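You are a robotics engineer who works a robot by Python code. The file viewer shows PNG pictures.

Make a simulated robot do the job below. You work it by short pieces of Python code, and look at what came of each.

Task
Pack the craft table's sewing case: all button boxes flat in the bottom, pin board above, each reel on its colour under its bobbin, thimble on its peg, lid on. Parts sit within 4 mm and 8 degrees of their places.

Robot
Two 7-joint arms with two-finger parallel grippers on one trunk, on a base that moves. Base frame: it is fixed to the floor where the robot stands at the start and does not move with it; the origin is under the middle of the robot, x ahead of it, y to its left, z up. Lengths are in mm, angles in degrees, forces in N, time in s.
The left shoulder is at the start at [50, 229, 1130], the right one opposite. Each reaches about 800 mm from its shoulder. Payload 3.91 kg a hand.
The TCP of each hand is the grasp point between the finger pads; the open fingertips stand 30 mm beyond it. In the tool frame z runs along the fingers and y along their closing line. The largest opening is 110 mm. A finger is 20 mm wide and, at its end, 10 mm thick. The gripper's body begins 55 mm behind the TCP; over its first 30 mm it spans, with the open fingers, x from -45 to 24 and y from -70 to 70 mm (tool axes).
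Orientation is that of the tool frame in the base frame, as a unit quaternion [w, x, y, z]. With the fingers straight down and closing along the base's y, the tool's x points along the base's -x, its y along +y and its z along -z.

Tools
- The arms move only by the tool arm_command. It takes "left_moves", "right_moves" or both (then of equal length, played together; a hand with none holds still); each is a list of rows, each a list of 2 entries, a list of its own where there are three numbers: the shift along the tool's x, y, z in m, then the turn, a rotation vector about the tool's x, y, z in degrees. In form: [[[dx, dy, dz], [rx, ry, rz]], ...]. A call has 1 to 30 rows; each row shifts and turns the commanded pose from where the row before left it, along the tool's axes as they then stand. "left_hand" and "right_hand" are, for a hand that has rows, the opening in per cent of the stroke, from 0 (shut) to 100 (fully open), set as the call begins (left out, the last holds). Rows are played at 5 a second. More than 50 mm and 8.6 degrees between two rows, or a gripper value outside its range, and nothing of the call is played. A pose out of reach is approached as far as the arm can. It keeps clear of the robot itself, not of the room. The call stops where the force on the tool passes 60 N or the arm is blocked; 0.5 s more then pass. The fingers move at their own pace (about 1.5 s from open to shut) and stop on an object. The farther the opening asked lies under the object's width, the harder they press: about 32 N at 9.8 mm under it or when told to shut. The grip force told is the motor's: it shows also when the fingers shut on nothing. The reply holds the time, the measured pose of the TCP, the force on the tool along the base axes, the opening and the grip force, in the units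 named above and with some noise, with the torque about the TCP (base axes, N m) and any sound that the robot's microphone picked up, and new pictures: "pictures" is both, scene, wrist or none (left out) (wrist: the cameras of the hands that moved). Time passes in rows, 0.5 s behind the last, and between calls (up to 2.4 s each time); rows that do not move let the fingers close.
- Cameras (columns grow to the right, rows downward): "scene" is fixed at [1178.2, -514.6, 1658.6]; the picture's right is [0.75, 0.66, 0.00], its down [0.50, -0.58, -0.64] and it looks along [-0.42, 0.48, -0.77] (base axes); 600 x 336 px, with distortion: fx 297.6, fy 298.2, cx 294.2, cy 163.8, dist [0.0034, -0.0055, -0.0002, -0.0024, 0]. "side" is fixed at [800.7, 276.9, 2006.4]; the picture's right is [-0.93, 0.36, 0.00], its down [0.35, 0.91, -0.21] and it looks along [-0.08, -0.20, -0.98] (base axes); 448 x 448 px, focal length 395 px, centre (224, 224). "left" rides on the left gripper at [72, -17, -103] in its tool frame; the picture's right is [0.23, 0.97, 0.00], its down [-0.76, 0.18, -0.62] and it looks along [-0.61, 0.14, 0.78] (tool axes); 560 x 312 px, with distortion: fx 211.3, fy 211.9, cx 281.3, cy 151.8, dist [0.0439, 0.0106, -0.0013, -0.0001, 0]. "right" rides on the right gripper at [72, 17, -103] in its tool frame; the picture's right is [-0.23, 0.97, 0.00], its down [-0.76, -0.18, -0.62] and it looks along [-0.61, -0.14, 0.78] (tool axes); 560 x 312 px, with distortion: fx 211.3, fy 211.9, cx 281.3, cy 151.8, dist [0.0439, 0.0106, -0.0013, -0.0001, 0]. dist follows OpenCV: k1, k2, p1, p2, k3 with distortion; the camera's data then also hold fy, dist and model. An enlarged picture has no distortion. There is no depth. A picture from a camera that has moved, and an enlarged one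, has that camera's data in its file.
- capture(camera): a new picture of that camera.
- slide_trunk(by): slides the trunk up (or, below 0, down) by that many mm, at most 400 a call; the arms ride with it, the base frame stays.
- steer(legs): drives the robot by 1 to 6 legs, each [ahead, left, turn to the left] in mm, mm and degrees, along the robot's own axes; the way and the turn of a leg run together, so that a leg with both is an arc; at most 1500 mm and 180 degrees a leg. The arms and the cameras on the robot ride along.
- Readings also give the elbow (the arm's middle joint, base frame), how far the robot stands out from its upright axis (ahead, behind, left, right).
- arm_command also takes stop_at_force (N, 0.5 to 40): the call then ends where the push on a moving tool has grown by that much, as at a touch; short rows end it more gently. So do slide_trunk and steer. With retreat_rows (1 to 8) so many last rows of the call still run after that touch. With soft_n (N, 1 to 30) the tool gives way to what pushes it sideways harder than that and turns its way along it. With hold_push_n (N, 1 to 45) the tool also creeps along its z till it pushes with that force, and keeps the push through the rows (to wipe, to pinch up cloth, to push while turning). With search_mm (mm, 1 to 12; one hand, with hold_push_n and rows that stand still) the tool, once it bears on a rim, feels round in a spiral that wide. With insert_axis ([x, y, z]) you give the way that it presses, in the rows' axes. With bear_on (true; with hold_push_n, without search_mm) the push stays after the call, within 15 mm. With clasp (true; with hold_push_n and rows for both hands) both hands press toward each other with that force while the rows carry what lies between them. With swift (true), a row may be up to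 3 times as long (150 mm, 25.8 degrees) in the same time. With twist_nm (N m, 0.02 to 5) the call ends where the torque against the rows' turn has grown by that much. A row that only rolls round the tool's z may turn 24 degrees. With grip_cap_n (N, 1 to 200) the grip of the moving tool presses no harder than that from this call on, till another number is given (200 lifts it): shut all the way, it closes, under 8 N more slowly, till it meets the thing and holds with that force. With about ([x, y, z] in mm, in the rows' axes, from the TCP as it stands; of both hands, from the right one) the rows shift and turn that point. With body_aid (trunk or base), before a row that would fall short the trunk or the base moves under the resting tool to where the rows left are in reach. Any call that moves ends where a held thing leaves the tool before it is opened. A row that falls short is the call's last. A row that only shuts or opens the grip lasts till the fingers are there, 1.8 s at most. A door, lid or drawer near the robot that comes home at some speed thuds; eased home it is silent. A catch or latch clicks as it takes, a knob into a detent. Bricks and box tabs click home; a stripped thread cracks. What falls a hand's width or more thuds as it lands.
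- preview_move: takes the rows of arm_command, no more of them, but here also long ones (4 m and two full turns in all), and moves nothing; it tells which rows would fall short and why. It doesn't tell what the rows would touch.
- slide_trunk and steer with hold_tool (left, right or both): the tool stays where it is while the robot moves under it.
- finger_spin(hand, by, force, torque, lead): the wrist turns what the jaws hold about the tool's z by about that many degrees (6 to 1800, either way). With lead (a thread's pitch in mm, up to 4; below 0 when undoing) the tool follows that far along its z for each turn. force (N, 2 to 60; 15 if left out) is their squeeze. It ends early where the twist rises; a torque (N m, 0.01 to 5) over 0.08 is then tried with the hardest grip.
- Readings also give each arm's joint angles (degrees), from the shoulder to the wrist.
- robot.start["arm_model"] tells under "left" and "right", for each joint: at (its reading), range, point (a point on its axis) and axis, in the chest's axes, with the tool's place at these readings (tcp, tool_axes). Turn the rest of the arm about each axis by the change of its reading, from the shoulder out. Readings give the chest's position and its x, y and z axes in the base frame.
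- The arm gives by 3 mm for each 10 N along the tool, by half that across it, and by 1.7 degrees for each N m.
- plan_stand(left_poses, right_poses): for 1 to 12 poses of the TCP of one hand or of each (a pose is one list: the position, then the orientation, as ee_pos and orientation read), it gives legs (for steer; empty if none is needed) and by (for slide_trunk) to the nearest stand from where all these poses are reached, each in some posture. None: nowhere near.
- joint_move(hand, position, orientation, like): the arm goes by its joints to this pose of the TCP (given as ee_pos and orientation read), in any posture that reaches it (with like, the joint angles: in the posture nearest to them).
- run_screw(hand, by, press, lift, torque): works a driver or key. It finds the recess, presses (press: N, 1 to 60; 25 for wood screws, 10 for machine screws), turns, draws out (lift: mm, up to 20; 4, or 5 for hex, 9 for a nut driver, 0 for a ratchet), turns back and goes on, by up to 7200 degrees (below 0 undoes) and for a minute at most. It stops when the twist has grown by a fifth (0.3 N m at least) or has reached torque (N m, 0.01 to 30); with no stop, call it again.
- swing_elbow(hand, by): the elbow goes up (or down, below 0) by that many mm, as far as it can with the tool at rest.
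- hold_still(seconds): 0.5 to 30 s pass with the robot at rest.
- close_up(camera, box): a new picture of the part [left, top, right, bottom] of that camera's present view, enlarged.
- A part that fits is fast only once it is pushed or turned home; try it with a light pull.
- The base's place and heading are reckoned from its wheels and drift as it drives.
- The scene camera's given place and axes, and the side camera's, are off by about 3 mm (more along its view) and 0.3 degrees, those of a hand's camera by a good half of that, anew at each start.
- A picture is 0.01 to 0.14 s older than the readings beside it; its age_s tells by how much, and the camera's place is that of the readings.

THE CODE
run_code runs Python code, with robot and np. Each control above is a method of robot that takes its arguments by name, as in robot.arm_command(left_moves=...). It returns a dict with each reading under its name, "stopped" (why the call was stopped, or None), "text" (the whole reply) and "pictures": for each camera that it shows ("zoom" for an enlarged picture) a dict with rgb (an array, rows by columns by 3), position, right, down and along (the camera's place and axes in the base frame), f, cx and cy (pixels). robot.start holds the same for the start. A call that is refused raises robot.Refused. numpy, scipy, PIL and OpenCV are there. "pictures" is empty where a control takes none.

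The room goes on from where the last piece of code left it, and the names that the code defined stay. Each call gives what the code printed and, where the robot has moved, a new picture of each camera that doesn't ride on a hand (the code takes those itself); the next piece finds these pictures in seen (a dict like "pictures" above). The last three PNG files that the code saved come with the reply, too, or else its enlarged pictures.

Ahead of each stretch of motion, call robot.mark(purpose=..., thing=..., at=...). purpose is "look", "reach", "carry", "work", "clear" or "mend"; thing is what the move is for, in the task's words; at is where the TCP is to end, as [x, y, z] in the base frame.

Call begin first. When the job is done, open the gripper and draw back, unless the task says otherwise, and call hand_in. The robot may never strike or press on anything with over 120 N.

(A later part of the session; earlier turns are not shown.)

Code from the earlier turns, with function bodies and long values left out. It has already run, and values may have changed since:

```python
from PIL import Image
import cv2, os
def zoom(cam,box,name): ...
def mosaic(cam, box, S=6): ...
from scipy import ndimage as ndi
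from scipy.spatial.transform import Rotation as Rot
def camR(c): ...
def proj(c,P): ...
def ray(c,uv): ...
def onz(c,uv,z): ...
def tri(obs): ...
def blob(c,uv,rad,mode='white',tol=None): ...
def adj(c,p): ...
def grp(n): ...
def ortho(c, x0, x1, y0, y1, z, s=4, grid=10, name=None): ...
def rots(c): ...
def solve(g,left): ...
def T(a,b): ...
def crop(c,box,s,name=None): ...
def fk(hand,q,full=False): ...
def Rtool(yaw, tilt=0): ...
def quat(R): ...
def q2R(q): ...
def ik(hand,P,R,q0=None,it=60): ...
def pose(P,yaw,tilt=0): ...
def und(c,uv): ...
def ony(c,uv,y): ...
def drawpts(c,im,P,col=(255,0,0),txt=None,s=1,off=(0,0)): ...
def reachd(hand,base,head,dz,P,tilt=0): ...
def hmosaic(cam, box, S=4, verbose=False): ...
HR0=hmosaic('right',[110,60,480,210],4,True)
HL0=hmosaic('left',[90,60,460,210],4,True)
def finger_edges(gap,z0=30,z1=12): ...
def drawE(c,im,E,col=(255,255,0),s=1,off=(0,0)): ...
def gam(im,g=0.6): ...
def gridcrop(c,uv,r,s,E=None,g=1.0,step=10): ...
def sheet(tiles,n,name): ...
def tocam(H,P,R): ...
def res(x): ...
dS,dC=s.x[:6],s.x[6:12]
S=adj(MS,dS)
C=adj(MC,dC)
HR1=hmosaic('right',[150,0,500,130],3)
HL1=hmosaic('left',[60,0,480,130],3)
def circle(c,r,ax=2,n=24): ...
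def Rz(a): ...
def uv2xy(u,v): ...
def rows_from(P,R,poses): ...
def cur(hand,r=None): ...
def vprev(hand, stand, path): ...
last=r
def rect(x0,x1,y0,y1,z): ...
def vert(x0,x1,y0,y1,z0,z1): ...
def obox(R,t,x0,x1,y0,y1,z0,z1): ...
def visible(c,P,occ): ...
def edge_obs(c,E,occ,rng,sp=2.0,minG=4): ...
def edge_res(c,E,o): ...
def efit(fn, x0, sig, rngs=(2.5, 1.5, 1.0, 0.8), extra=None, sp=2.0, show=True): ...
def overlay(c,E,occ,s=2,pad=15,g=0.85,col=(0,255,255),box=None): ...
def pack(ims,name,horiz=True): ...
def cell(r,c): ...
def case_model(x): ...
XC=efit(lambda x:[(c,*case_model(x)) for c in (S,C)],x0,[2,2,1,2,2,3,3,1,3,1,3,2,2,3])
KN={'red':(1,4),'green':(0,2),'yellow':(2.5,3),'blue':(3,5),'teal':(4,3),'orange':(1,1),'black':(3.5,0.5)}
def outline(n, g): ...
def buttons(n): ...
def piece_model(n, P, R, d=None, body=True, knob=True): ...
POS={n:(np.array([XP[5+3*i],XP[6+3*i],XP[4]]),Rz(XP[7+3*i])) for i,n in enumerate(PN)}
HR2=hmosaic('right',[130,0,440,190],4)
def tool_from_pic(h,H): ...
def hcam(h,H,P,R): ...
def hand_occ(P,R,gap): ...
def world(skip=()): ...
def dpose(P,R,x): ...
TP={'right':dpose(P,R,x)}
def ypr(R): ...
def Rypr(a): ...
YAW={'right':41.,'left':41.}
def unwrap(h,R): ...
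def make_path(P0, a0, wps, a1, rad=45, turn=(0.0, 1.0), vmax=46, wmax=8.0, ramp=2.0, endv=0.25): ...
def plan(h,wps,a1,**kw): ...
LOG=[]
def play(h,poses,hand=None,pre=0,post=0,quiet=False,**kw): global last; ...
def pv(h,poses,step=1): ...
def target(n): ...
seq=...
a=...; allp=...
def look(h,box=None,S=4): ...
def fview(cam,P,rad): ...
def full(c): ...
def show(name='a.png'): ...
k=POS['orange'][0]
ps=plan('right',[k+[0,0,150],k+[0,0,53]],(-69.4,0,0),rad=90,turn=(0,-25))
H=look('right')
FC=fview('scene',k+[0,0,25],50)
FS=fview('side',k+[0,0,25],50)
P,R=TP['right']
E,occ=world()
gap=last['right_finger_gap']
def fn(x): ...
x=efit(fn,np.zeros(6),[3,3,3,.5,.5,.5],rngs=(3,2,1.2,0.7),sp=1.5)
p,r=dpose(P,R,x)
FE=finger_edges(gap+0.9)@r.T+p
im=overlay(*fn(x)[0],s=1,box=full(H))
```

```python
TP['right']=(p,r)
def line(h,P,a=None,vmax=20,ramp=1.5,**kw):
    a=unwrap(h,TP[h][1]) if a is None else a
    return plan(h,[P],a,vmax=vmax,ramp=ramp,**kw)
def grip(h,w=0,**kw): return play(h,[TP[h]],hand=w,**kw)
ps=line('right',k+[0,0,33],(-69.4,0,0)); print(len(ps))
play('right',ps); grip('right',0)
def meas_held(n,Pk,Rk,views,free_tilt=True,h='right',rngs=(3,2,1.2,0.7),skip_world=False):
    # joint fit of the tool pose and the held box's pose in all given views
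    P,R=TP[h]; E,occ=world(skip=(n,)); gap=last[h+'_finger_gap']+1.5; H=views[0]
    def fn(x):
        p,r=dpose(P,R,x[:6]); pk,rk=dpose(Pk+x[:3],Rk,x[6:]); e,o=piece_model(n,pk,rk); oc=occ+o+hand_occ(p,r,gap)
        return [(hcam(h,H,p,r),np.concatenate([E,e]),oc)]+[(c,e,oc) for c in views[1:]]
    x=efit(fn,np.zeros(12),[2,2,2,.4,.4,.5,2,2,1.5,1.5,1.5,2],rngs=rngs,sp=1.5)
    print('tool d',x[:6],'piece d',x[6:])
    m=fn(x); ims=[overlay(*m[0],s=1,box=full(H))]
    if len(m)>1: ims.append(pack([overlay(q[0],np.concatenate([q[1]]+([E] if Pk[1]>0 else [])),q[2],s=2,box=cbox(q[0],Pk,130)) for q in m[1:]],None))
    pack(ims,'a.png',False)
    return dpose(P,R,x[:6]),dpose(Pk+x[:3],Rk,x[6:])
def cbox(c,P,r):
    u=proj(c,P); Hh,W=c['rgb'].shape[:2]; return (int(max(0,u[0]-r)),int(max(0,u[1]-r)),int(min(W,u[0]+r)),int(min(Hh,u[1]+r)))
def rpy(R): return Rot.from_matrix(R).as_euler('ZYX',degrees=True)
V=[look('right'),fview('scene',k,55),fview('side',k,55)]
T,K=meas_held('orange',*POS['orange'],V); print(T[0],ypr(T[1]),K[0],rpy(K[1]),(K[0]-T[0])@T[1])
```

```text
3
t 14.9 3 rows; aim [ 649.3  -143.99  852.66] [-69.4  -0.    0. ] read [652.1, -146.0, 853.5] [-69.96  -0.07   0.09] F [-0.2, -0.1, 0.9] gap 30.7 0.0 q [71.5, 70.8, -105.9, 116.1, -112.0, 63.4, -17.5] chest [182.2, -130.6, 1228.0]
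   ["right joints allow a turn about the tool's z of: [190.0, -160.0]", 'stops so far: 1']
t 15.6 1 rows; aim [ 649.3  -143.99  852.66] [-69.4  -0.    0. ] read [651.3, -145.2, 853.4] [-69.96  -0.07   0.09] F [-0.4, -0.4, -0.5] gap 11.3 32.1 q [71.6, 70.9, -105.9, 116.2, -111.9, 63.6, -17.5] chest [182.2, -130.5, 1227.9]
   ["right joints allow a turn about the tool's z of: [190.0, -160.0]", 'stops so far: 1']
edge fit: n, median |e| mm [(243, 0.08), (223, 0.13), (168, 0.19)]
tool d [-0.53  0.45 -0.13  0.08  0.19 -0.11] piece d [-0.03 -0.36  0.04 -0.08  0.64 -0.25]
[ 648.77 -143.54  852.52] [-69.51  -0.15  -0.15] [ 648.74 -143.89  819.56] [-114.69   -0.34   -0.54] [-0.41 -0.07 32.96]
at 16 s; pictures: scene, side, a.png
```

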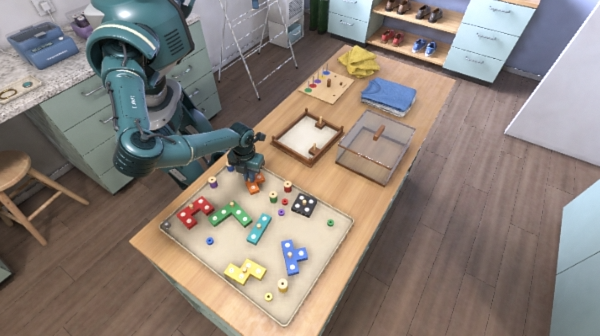

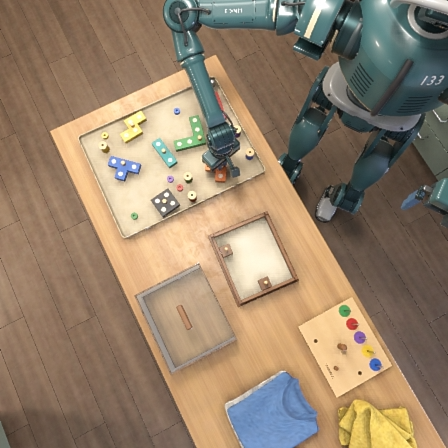

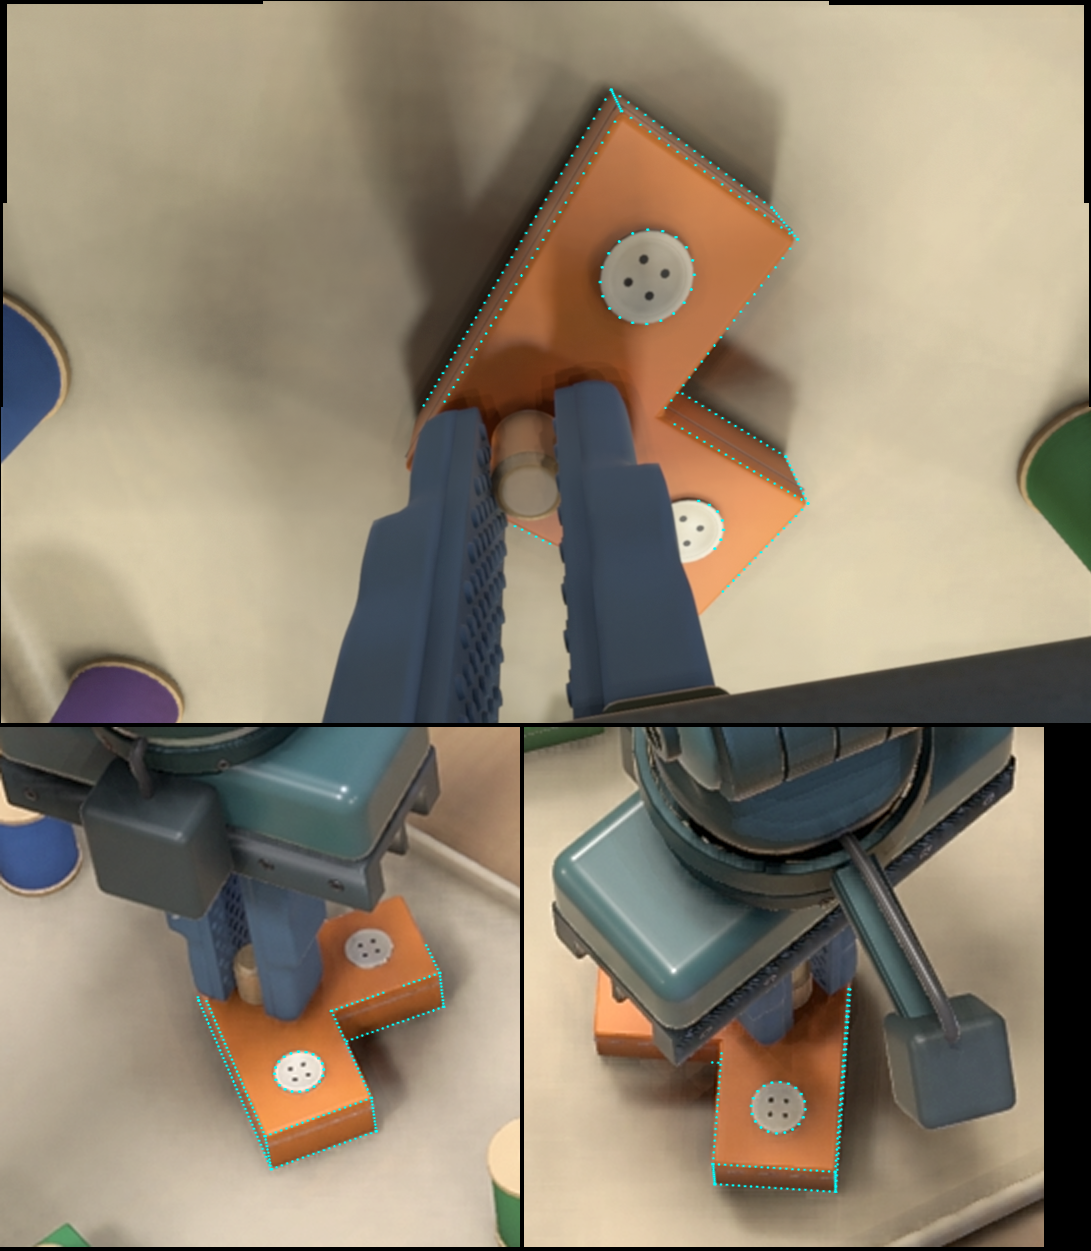

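```python
def hand_occ(P,R,gap):
    o=[obox(R,P,-27,27,-66,66,-105,-53),obox(R,P,-47,-24,-23,23,-102,-56),obox(R,P,-44,44,-44,44,-230,-105),obox(R,P,55,105,-5,42,-150,-104.5)]
    for s in (-1,1):
        o.append(obox(R,P,-10.7,10.7,*sorted([s*(gap/2-0.5),s*(gap/2+10.7)]),5,30.5)); o.append(obox(R,P,-11.2,11.2,*sorted([s*(gap/2-0.5),s*(gap/2+16.5)]),-55,13))
    return o
def set_held(T,K,h='right'):
    global HELD
    TP[h]=T; HELD=((K[0]-T[0])@T[1],T[1].T@K[1])
def held_pose(h='right'):
    P,R=TP[h]; return P+R@HELD[0],R@HELD[1]
def tool_for(Pk,yawk,h='right',turn=None,level=False,tilt=None):
    # tool pose that puts the held thing's origin at Pk with this yaw
    a=unwrap(h,TP[h][1]); Rk=held_pose(h)[1]; d=(yawk-rpy(Rk)[0]+180)%360-180
    if turn is not None: d+=360*np.round((turn-d)/360)
    a1=a+[d,0,0]
    if level:
        b=ypr(Rz(yawk)@HELD[1].T); b[0]+=360*np.round((a1[0]-b[0])/360); a1=b
    if tilt is not None: a1[1:]=tilt
    return np.array(Pk)-Rypr(a1)@HELD[0],a1
def carry_box(n,turn,bias=(0,0),mid=None,zc=922):
    t=target(n); Pt,a1=tool_for(t+[bias[0],bias[1],24],XC[2],turn=turn,tilt=(0,0)); P=TP['right'][0]
    robot.mark(purpose='carry',thing=n+' button box',at=[float(v) for v in Pt-[0,0,24]])
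    w=[np.r_[P[:2],zc+8]]+([np.r_[mid,zc+8]] if mid is not None else [])+[np.r_[Pt[:2],zc+8],Pt]
    ps=plan('right',w,a1,rad=45,turn=(35,-35)); s=pv('right',ps,2 if len(ps)>30 else 1); print(len(ps),s)
    assert s.startswith('every')
    play('right',ps,post=1)
def check_box(n):
    global V,T,K
    Pk,Rk=held_pose(); V=[look('right'),fview('scene',Pk,80),fview('side',Pk,80)]
    T,K=meas_held(n,Pk,Rk,V); print('tool',T[0],ypr(T[1])); print('box off target',K[0]-target(n),rpy(K[1])-[XC[2],0,0],'in hand',(K[0]-T[0])@T[1])
set_held(T,K)
carry_box('orange',116.8); check_box('orange')
```

```text
20 every row is in reach
t 20.1 21 rows; aim [692.68 215.84 879.26] [47.52 -0.    0.  ] read [698.6, 213.0, 880.1] [47.28  0.26  0.01] F [-0.2, 0.1, -0.9] gap 11.3 32.3 q [75.3, -1.6, -95.6, 25.6, -92.0, 74.3, -157.8] chest [183.0, -130.0, 1230.3]
   ["right joints allow a turn about the tool's z of: [330.0, -10.0]", 'stops so far: 1']
edge fit: n, median |e| mm [(683, 0.16), (257, 0.14), (47, 0.15)]
tool d [ 1.13 -1.11 -0.83 -0.31 -0.69 -0.28] piece d [ 0.45 -0.01 -0.41  0.15 -0.51 -0.08]
tool [693.82 214.73 878.43] [47.24  0.24 -0.72]
box off target [ 1.59 -1.12 22.77] [-0.08 -0.85 -0.21] in hand [-0.57  0.02 33.38]
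at 20 s; pictures: scene, side, a.png
```

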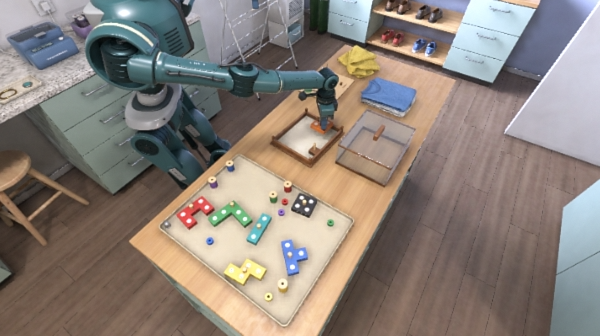

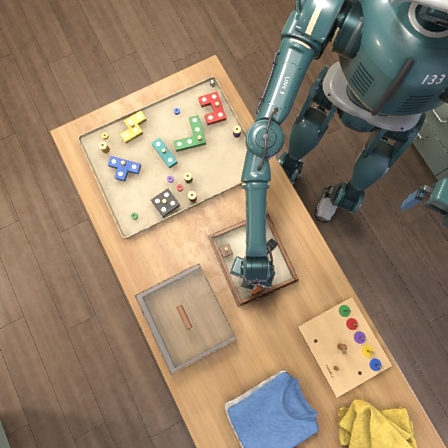

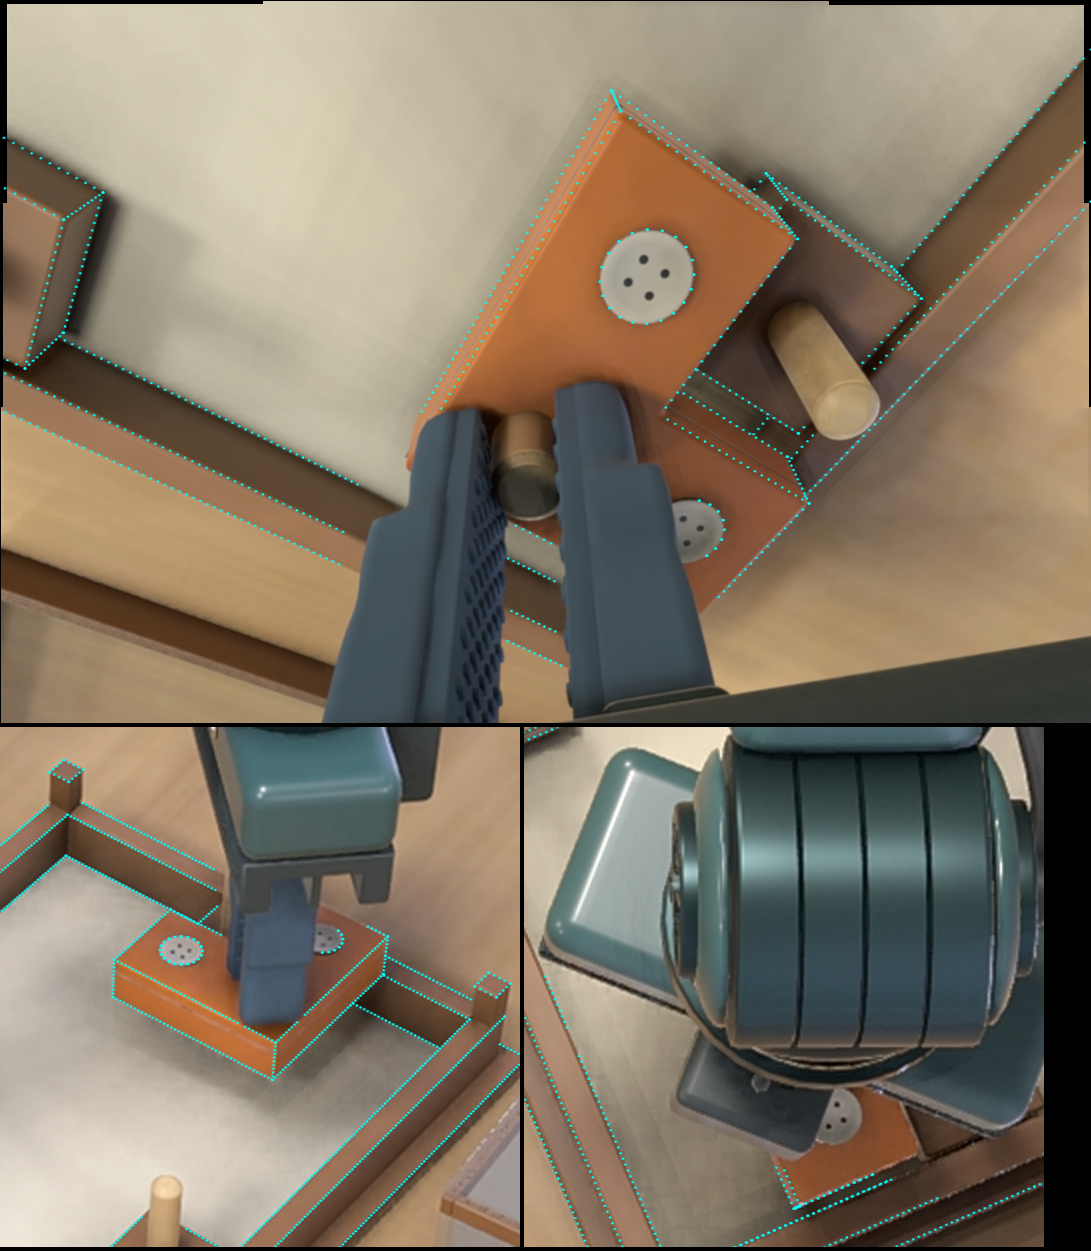

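```python
def read_tilt(h,H):
    a=ypr(q2R(last[h+'_orientation'])); b=ypr(tool_from_pic(h,H)[1]); return (0.4*a+0.6*b)[1:]
Pk,Rk=K; P,R=T; gap=12.8; rt=read_tilt('right',V[0]); print(rt)
def fn(x):
    p,r=dpose(P,R,x[14:20]); E,occ=case_model(x[:14]); oc=occ+piece_model('orange',Pk,Rk)[1]+hand_occ(p,r,gap)
    return [(hcam('right',V[0],p,r),E,oc),(C,E,occ),(adj(S,np.r_[x[20:22],0,0,0,0]),E,occ)]
x0=np.r_[XC,np.zeros(8)]; x0[7]=8; x0[3:5]=[85.85,102.85]; x0[5]=805; x0[6]=825; x0[8]=822
x=efit(fn,x0,[1,1,.5,.5,.5,1,1,.2,1,.5,1,1,1,1]+[2,2,2,.5,.5,.5]+[.5,.5],rngs=(1.5,1,0.7,0.5),sp=1.5); print(x); print(ypr(dpose(P,R,x[14:20])[1]))
pack([overlay(*fn(x)[0],s=1,box=full(V[0])),overlay(*fn(x)[1],s=2)],'a.png',False);
```

```text
[0.22 0.03]
edge fit: n, median |e| mm [(435, 0.09), (1747, 0.08), (2271, 0.31)]
[661.14 163.67   2.34  85.75 102.71 805.27 824.63   8.55 822.54  16.15 839.77 101.55 118.28 804.37  -0.15  -0.47   0.02   0.17  -0.13   0.08  -0.11  -0.12]
[47.33  0.46 -0.7 ]
at 20 s; pictures: a.png
```

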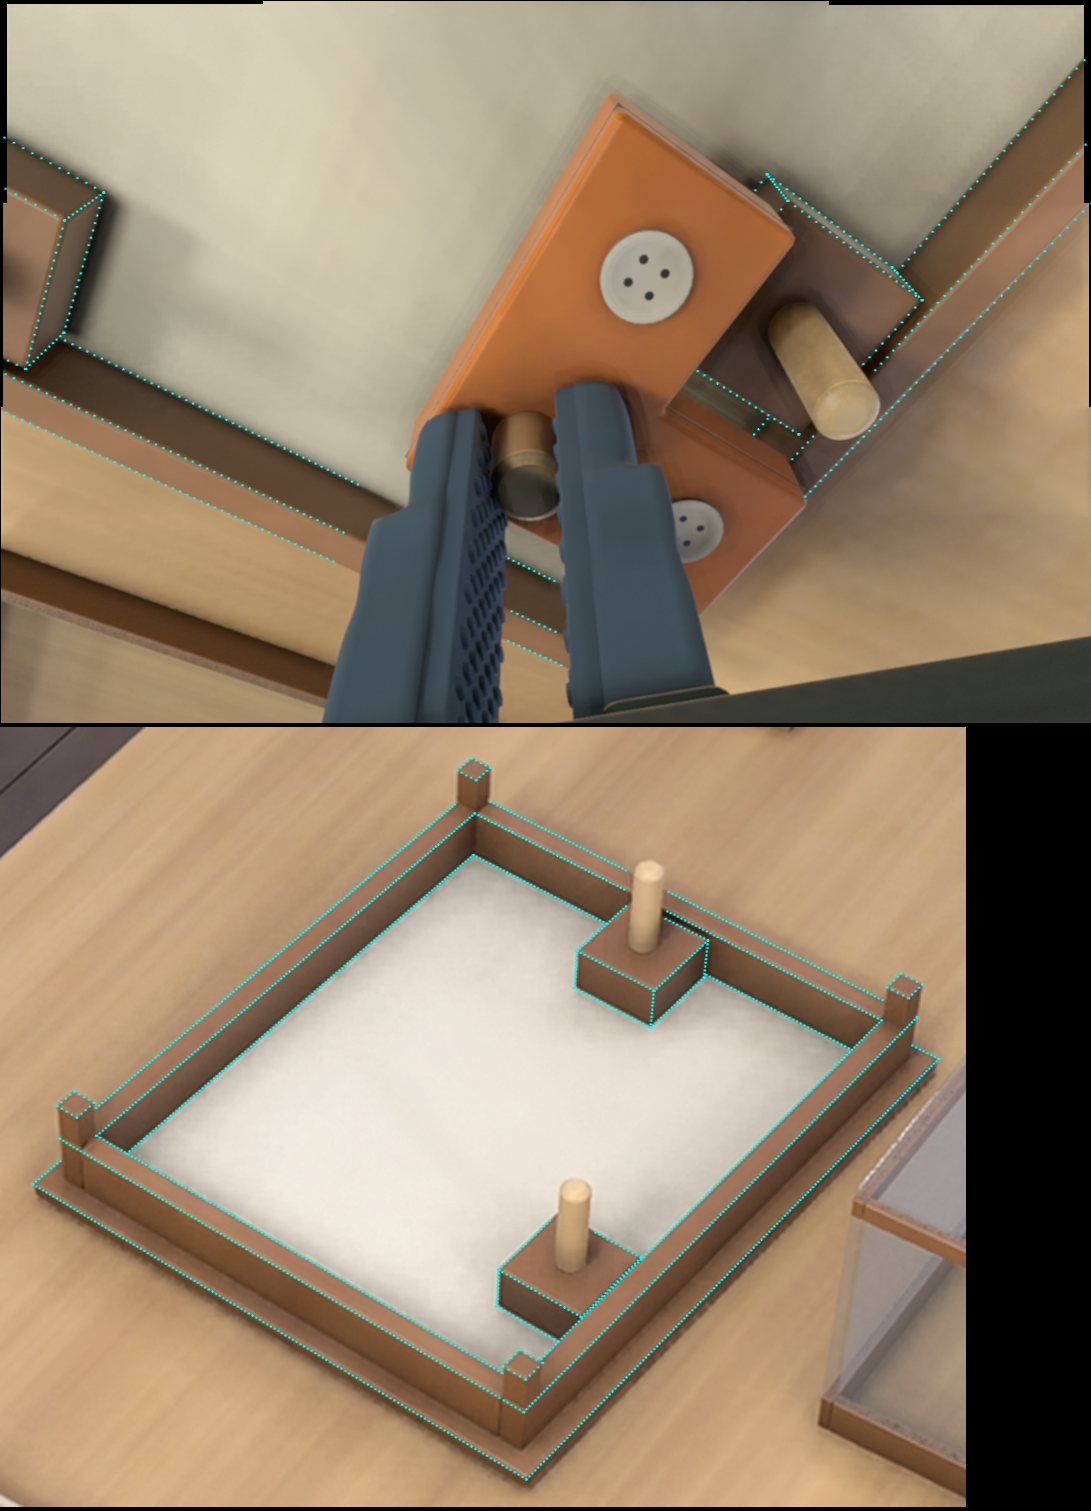

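```python
XC[:14]=x[:14]
def level_TP(h,H):
    # keep the seen place and yaw, take tilt and roll from the readings
    P,R=TP[h]; a=unwrap(h,R); a[1:]=read_tilt(h,H); return Rypr(a)
def lower(dxy,dyaw,dz,h='right',force=4,pivot=33,first=0.5,dtilt=(0,0),H=None,step=5.0,**kw):
    R=level_TP(h,H or V[0]); P0,R0=TP[h]; c=P0+R0[:,2]*pivot; P=c-R[:,2]*pivot; TP[h]=(P,R)
    a=unwrap(h,R)+[dyaw,*dtilt]; R1=Rypr(a); c1=c+[dxy[0],dxy[1],0]
    zs=[first,first+2.0]; n=int(np.ceil((dz-zs[-1]-1.5)/step)); zs+=list(np.linspace(zs[-1],dz-1.5,n+1)[1:])+[dz]
    return play(h,[(c1-[0,0,z]-R1[:,2]*pivot,R1) for z in zs],stop_at_force=force,**kw)
def lower_box(n,off=(0,0)):
    e=K[0]-target(n)-[off[0],off[1],0]; set_held(T,K)
    return lower(-e[:2],XC[2]-rpy(K[1])[0],e[2]+0.3)
lower_box('orange'); check_box('orange')
```

```text
t 24.2 7 rows; aim [692.58 215.48 855.35] [47.32  0.22  0.03] read [696.9, 213.8, 857.9] [47.18  0.11 -0.05] F [-0.9, 0.4, 2.0] gap 11.3 31.4 q [72.4, -7.5, -94.6, 13.6, -92.2, 72.4, -163.9] chest [182.5, -130.7, 1232.3]
   ["right joints allow a turn about the tool's z of: [340.0, -10.0]", 'stops so far: 1']
edge fit: n, median |e| mm [(595, 0.11), (249, 0.12), (46, 0.15)]
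tool d [-0.26 -0.83  0.42  0.1   0.    0.42] piece d [-0.04 -0.24  0.57 -0.05  0.13  0.17]
tool [692.32 214.65 855.76] [47.74  0.29  0.1 ]
box off target [-0.31 -1.07  0.69] [ 0.17 -0.18  0.27] in hand [-0.33 -0.16 32.8 ]
at 24 s; pictures: scene, side, a.png
```

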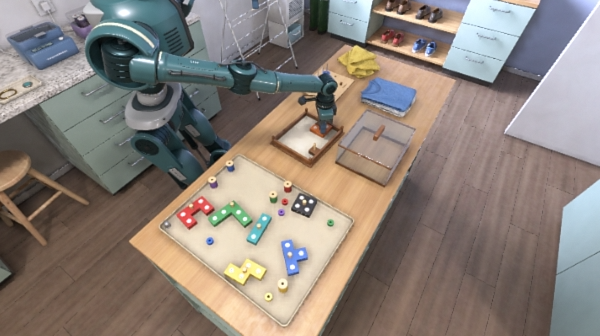

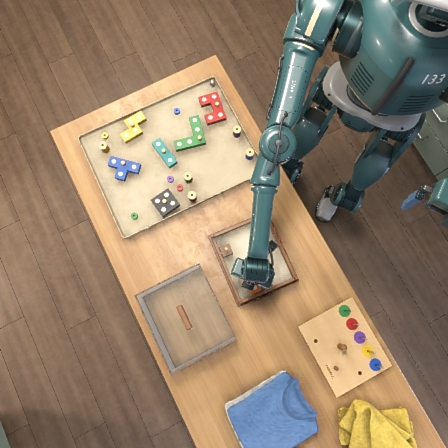

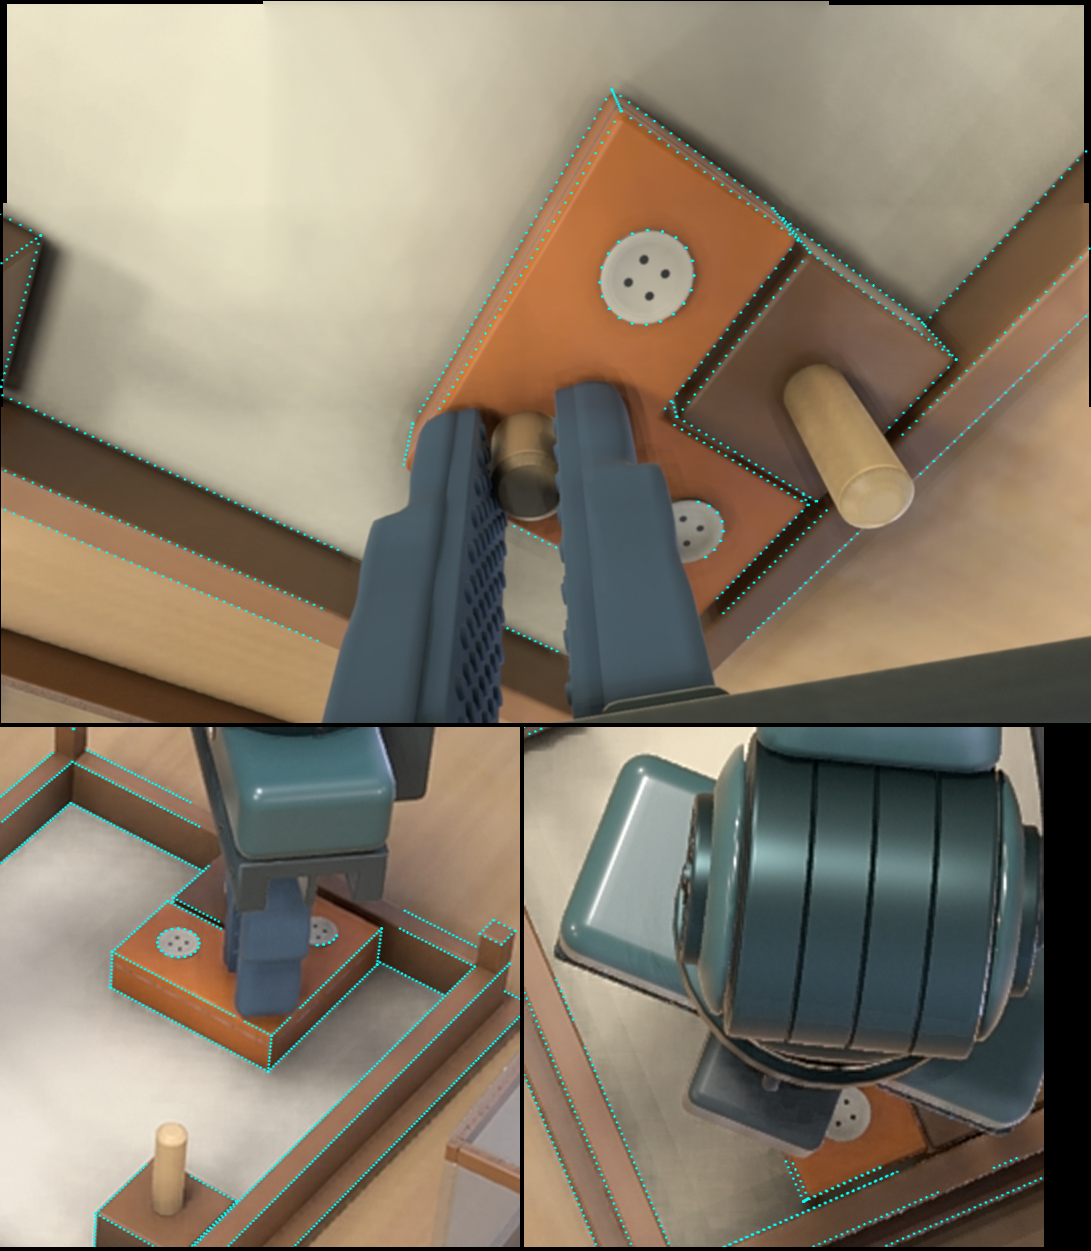

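```python
def nudge(dxy,dyaw=0,dz=0,h='right',pivot=33,H=None,post=1,**kw):
    R=level_TP(h,H or V[0]); P0,R0=TP[h]; c=P0+R0[:,2]*pivot; TP[h]=(c-R[:,2]*pivot,R)
    R1=Rz(dyaw)@R
    return play(h,[(c+[dxy[0],dxy[1],dz]-R1[:,2]*pivot,R1)],post=post,**kw)
set_held(T,K); nudge((0.35,1.05),-0.1,0); check_box('orange')
```

```text
t 25.1 2 rows; aim [692.71 215.83 855.76] [47.64  0.07  0.01] read [697.5, 215.2, 857.6] [47.18  0.21 -0.09] F [1.0, 0.2, 0.0] gap 11.3 32.8 q [71.8, -11.8, -91.2, 5.0, -94.4, 72.4, -168.4] chest [184.6, -130.6, 1232.8]
   ["right joints allow a turn about the tool's z of: [340.0, -10.0]", 'stops so far: 1']
edge fit: n, median |e| mm [(598, 0.12), (249, 0.13), (45, 0.23)]
tool d [-0.12 -0.6   0.16  0.17 -0.05  0.11] piece d [ 0.04  0.14 -0.06  0.13 -0.04  0.14]
tool [692.59 215.22 855.92] [47.75  0.23  0.09]
box off target [-0.04 -0.48  0.79] [ 0.2  -0.13  0.17] in hand [-0.37 -0.14 32.86]
at 25 s; pictures: scene, side, a.png
```

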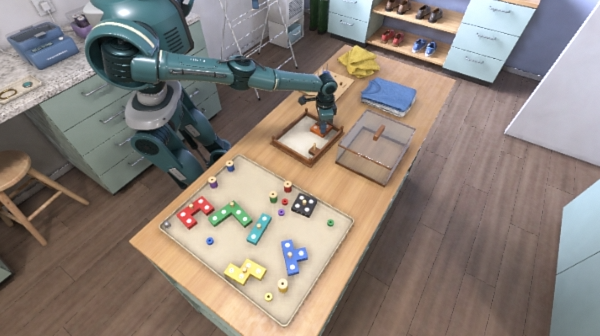

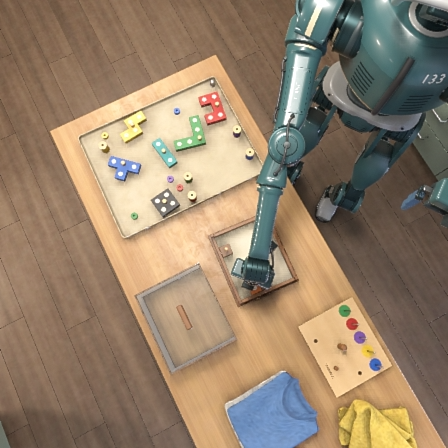

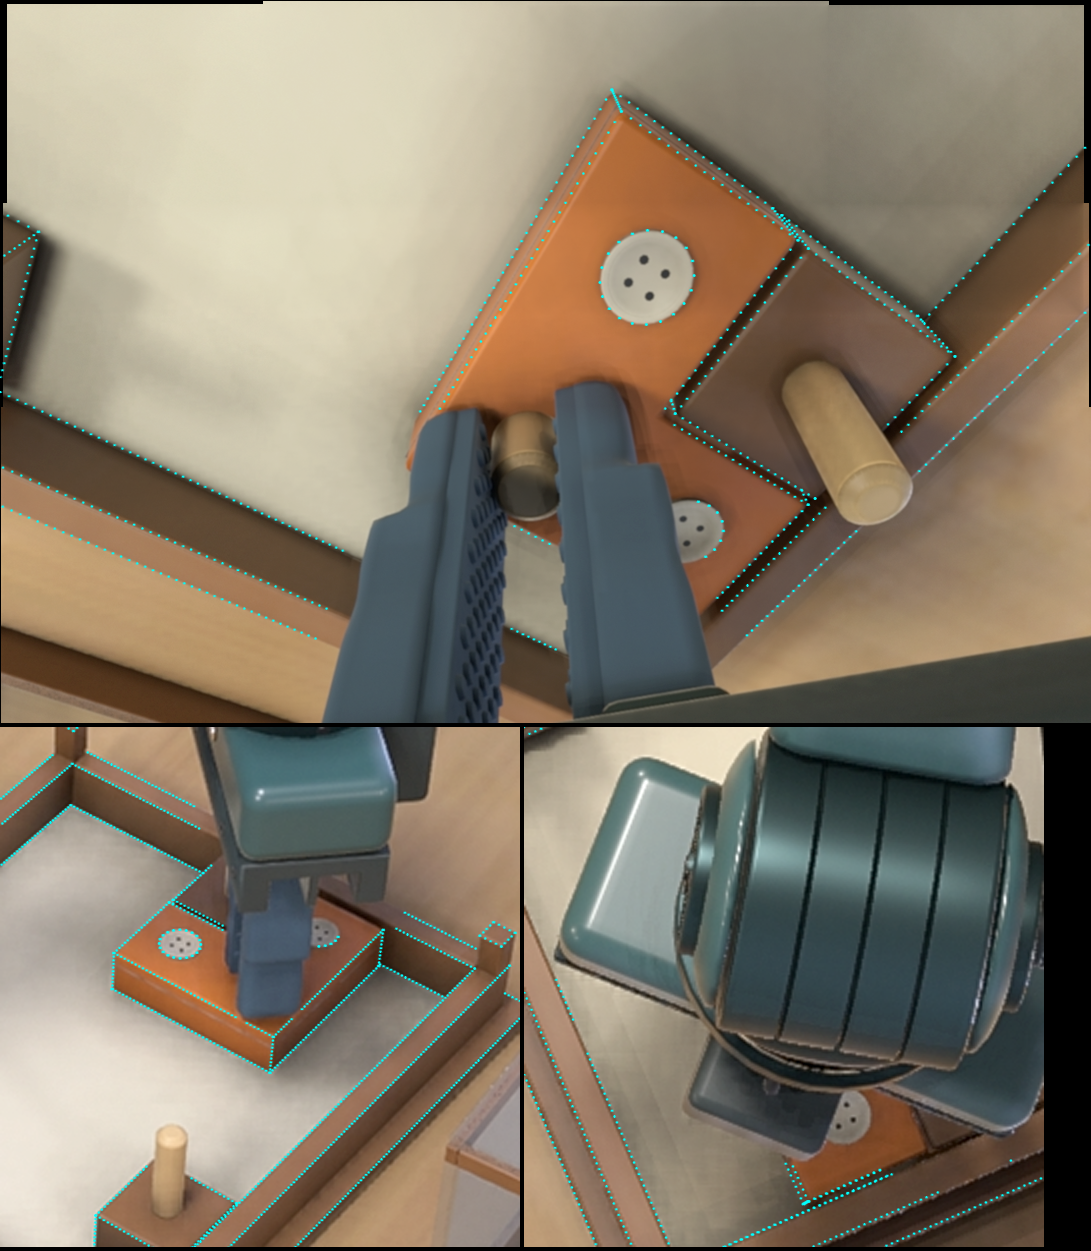

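```python
def release(w=28,h='right',thing=''):
    robot.mark(purpose='clear',thing=thing,at=[float(v) for v in TP[h][0]+[0,0,60]]); grip(h,w,quiet=True)
def settle_TP(h,H):
    P0,R0=TP[h]; R=level_TP(h,H); c=P0+R0[:,2]*33; TP[h]=(c-R[:,2]*33,R)
def goto(h,P,a1,zc,thing,mid=None,hand=None,at=None,purpose='reach',post=0,rad=45,turn=(30,-25),zc2=None):
    P0=TP[h][0]; P=np.array(P,float)
    robot.mark(purpose=purpose,thing=thing,at=[float(v) for v in (P if at is None else at)])
    w=[np.r_[P0[:2],zc]]+([np.r_[m,zc] if len(m)==2 else np.array(m) for m in mid] if mid is not None else [])+[np.r_[P[:2],zc2 or zc]]+([P] if abs(P[2]-(zc2 or zc))>1 else [])
    ps=plan(h,w,a1,rad=rad,turn=turn); s=pv(h,ps,2 if len(ps)>30 else 1); print(len(ps),s)
    assert s.startswith('every')
    return play(h,ps,hand=hand,post=post)
def locate(h='right',extra=(),rngs=(3,2,1.2,0.7),H=None):
    global V
    H=H or look(h); V=[H]; P,R=TP[h]; E,occ=world(); gap=last[h+'_finger_gap']+1; rt=read_tilt(h,H)
    for e,o in extra: E=np.concatenate([E,e]); occ=occ+o
    def fn(x):
        p,r=dpose(P,R,x); return [(hcam(h,H,p,r),E,occ+hand_occ(p,r,gap))]
    x=efit(fn,np.zeros(6),[3,3,3,.5,.5,.5],rngs=rngs,sp=1.5,extra=lambda x:(ypr(dpose(P,R,x)[1])[1:]-rt)/0.1); print('tool d',x,efit.sd)
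    Image.fromarray(overlay(*fn(x)[0],s=1,box=full(H))).save('a.png'); TP[h]=dpose(P,R,x)
set_held(T,K); settle_TP('right',V[0]); POS['orange']=(np.r_[K[0][:2],XC[5]+17],Rz(rpy(K[1])[0]))
release(28,thing='orange button box')
k=POS['red'][0]
goto('right',k+[0,0,33+68],(-20,0,0),921,'red button box',at=k+[0,0,33],mid=[(680,-100)],rad=60)
c0=last['chest position']; last=robot.slide_trunk(by=-50); print(last['right_ee_pos'],c0,last['chest position'],last['right_joint angles'])
TP['right']=(TP['right'][0]-[0,0,50],TP['right'][1]); locate()
```

```text
17 every row is in reach
t 29.3 17 rows; aim [ 587.73 -344.81  921.  ] [-20.  -0.   0.] read [584.0, -342.5, 923.8] [-20.51  -0.     0.  ] F [-0.1, 0.7, -0.4] gap 28.3 0.0 q [69.9, 119.0, -108.4, 138.1, -112.0, 59.2, -94.6] chest [183.8, -129.3, 1234.5]
   ["right joints allow a turn about the tool's z of: [290.0, -80.0]", 'stops so far: 1']
[584.1, -342.3, 874.2] [183.8, -129.3, 1234.5] [182.7, -130.9, 1182.6] [70.1, 119.3, -108.0, 138.4, -111.6, 59.8, -94.8]
edge fit: n, median |e| mm [(427, 0.11)]
tool d [-4.86  3.14  1.77  0.07  0.   -0.31] [0.13 0.11 0.18 0.08 0.09 0.08]
at 31 s; pictures: scene, side, a.png
```

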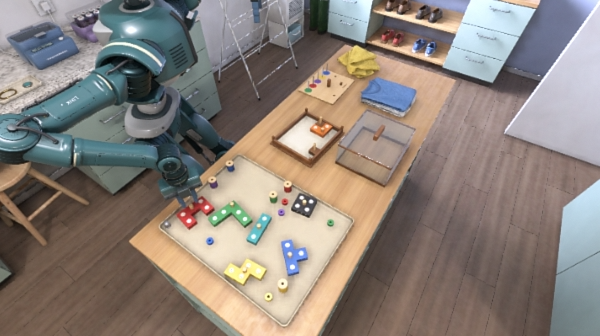

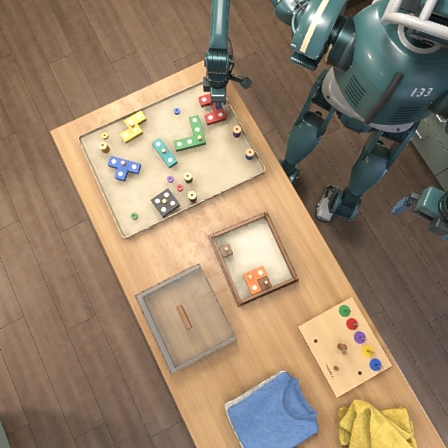

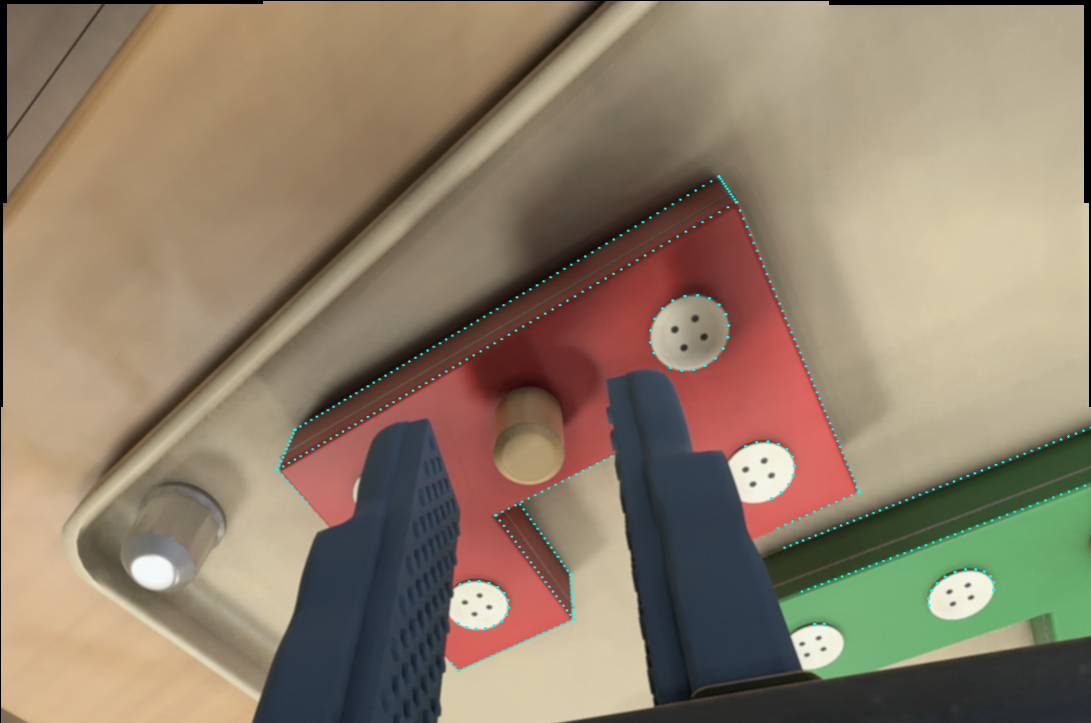

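```python
BW=dict(yaw=0.36,p=np.array([650,-144,850.]),d=np.array([-2.5,1.0,-1.7]))
def b2w(P,R=None):
    Pw=Rz(BW['yaw'])@(np.array(P)-BW['p'])+BW['p']+BW['d']
    return Pw if R is None else (Pw,Rz(BW['yaw'])@R)
CQ={'right':np.eye(3),'left':np.eye(3)}; CR={'right':[],'left':[]}
def note_R(h,R): CR[h].append(R@CQ[h].T)
def cmdR(h): return Rz(BW['yaw'])@Rot.from_matrix(np.array(CR[h][-14:])).mean().as_matrix()@CQ[h]
def play(h,poses,hand=None,pre=0,post=0,quiet=False,**kw):
    global last
    P,R=TP[h]; poses=[(P,R)]*pre+list(poses); poses+=[poses[-1]]*post; rows=rows_from(P,R,poses)
    chunks=[rows[i:i+30] for i in range(0,len(rows),30)]
    for i,ch in enumerate(chunks):
        a={h+'_moves':ch}
        if hand is not None and i==0: a[h+'_hand']=float(hand/110*100)
        last=robot.arm_command(**a,**kw)
        if last['stopped']: break
    for p,r in poses: YAW[h]=unwrap(h,r)[0]
    CQ[h]=CQ[h]@R.T@poses[-1][1]; TP[h]=poses[-1]; r=last
    if r['stopped']: CR[h]=[]; TP[h]=b2w(*cur(h))
    note_R(h,cur(h)[1]); LOG.append((h,TP[h],r))
    if not quiet or r['stopped']:
        Pw,Rw=b2w(*cur(h))
        print('t',r['t'],len(rows),'rows; aim',poses[-1][0],unwrap(h,poses[-1][1]),'read-aim',Pw-poses[-1][0],unwrap(h,Rw)-unwrap(h,poses[-1][1]),'F',r[h+'_wrist_force'],'gap',r[h+'_finger_gap'],r[h+'_finger_force'],'q',r[h+'_joint angles'],'cz',r['chest position'][2])
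        extra=[l for l in r['text'].split('\n') if not l.startswith(('t:','left_','right_','trunk','robot x','stands','chest','stops so','right joints allow','left joints allow'))]
        if extra: print('  ',extra)
    return r
def level_TP(h,H=None): return cmdR(h)
def read_tilt(h,H): return ypr(cmdR(h))[1:]
_hm=hmosaic
def look(h,box=None,S=4):
    H=_hm(h,box or ([150,5,420,185] if h=='right' else [140,5,410,185]),S); note_R(h,tool_from_pic(h,H)[1]); return H
note_R('right',cur('right')[1]); note_R('right',tool_from_pic('right',V[0])[1]); note_R('right',cur('right',LOG[-1][2])[1])
print(ypr(cmdR('right')),ypr(TP['right'][1])); settle_TP('right',None)
def take_box(n,yaw):
    global V,T,K
    k=POS[n][0]; P=TP['right'][0]; G_=k+[0,0,33]
    ps=plan('right',[np.r_[G_[:2],(P[2]+G_[2])/2+3],G_],(yaw,0,0),vmax=20,ramp=1.5,rad=6) if np.linalg.norm(P[:2]-G_[:2])>3 else line('right',G_,(yaw,0,0))
    play('right',ps,quiet=True); grip('right',0)
    V=[look('right'),fview('scene',k,65)]
    T,K=meas_held(n,*POS[n],V); print('tool',T[0],ypr(T[1]),'box',K[0]-k,rpy(K[1]),'in hand',(K[0]-T[0])@T[1])
def set_held(T,K,h='right'):
    # seen place of the held thing, with the reckoned orientation of the tool
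    global HELD
    R=cmdR(h); p=(K[0]-T[0])@T[1]; TP[h]=(K[0]-R@p,R); HELD=(p,R.T@K[1])
take_box('red',-20)
```

```text
[-20.13  -0.03  -0.02] [-20.31  -0.03   0.06]
t 32.2 1 rows; aim [ 587.73 -344.81  852.66] [-20.  -0.   0.] read-aim [ 0.84 -0.66 -1.26] [-0.15 -0.07 -0.25] F [0.4, -0.6, 0.7] gap 11.4 31.7 q [69.2, 116.4, -111.2, 135.2, -114.1, 56.2, -93.7] cz 1182.6
edge fit: n, median |e| mm [(392, 0.08), (468, 0.12)]
tool d [ 0.27 -0.14 -0.37 -0.09  0.05 -0.21] piece d [-0.07 -0.08  0.65 -0.02 -0.06  0.09]
tool [ 588.   -344.95  852.29] [-20.21  -0.01  -0.1 ] box [ 0.2  -0.22  0.28] [-2.7  -0.06 -0.02] in hand [ 0.03 -0.04 32.35]
at 32 s; pictures: scene, side, a.png
```

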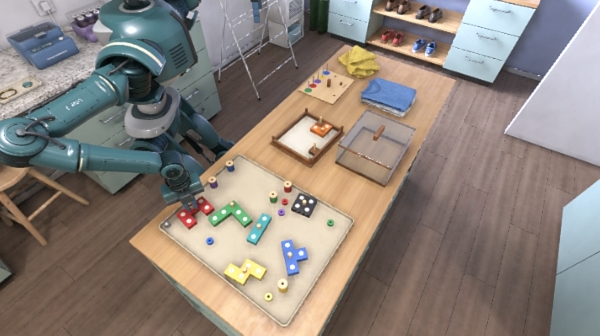

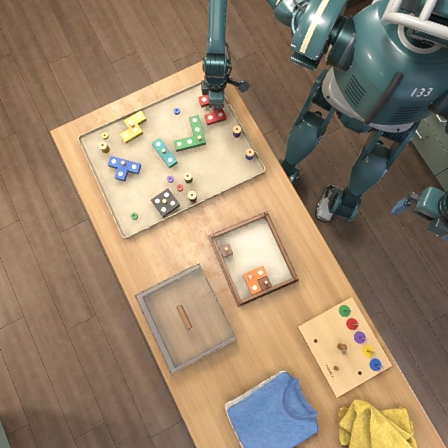

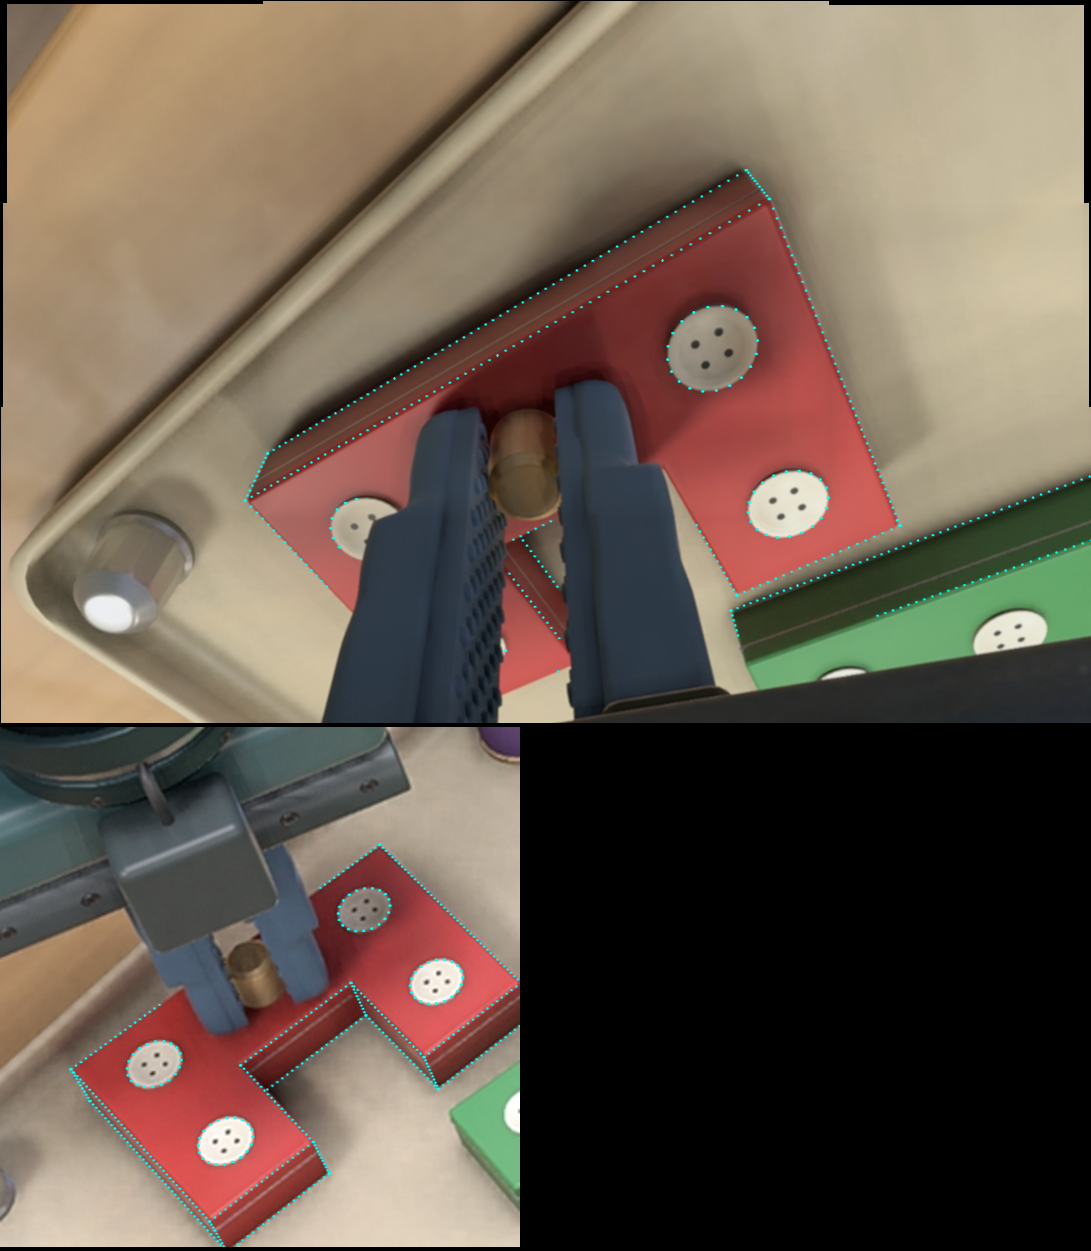

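```python
set_held(T,K)
carry_box('red',5,bias=(-1,1),mid=(680,-170)); check_box('red')
```

```text
17 every row is in reach
t 36.2 18 rows; aim [696.23 115.13 878.62] [-15.03  -0.     0.  ] read-aim [ 0.26 -0.72 -1.92] [-0.24  0.36 -0.07] F [0.8, 0.0, -1.0] gap 11.4 32.2 q [76.5, 27.4, -88.8, 71.9, -100.3, 81.6, -78.0] cz 1183.0
edge fit: n, median |e| mm [(598, 0.1), (408, 0.13), (187, 0.47)]
tool d [ 1.54 -0.48 -1.7  -0.07 -0.25 -0.21] piece d [ 0.07 -0.08 -0.01  0.11 -0.17 -0.  ]
tool [697.76 114.65 876.92] [-15.24   0.26  -0.01]
box off target [ 0.61  0.43 22.29] [-0.   -0.31  0.16] in hand [ 0.08 -0.09 32.36]
at 36 s; pictures: scene, side, a.png
```

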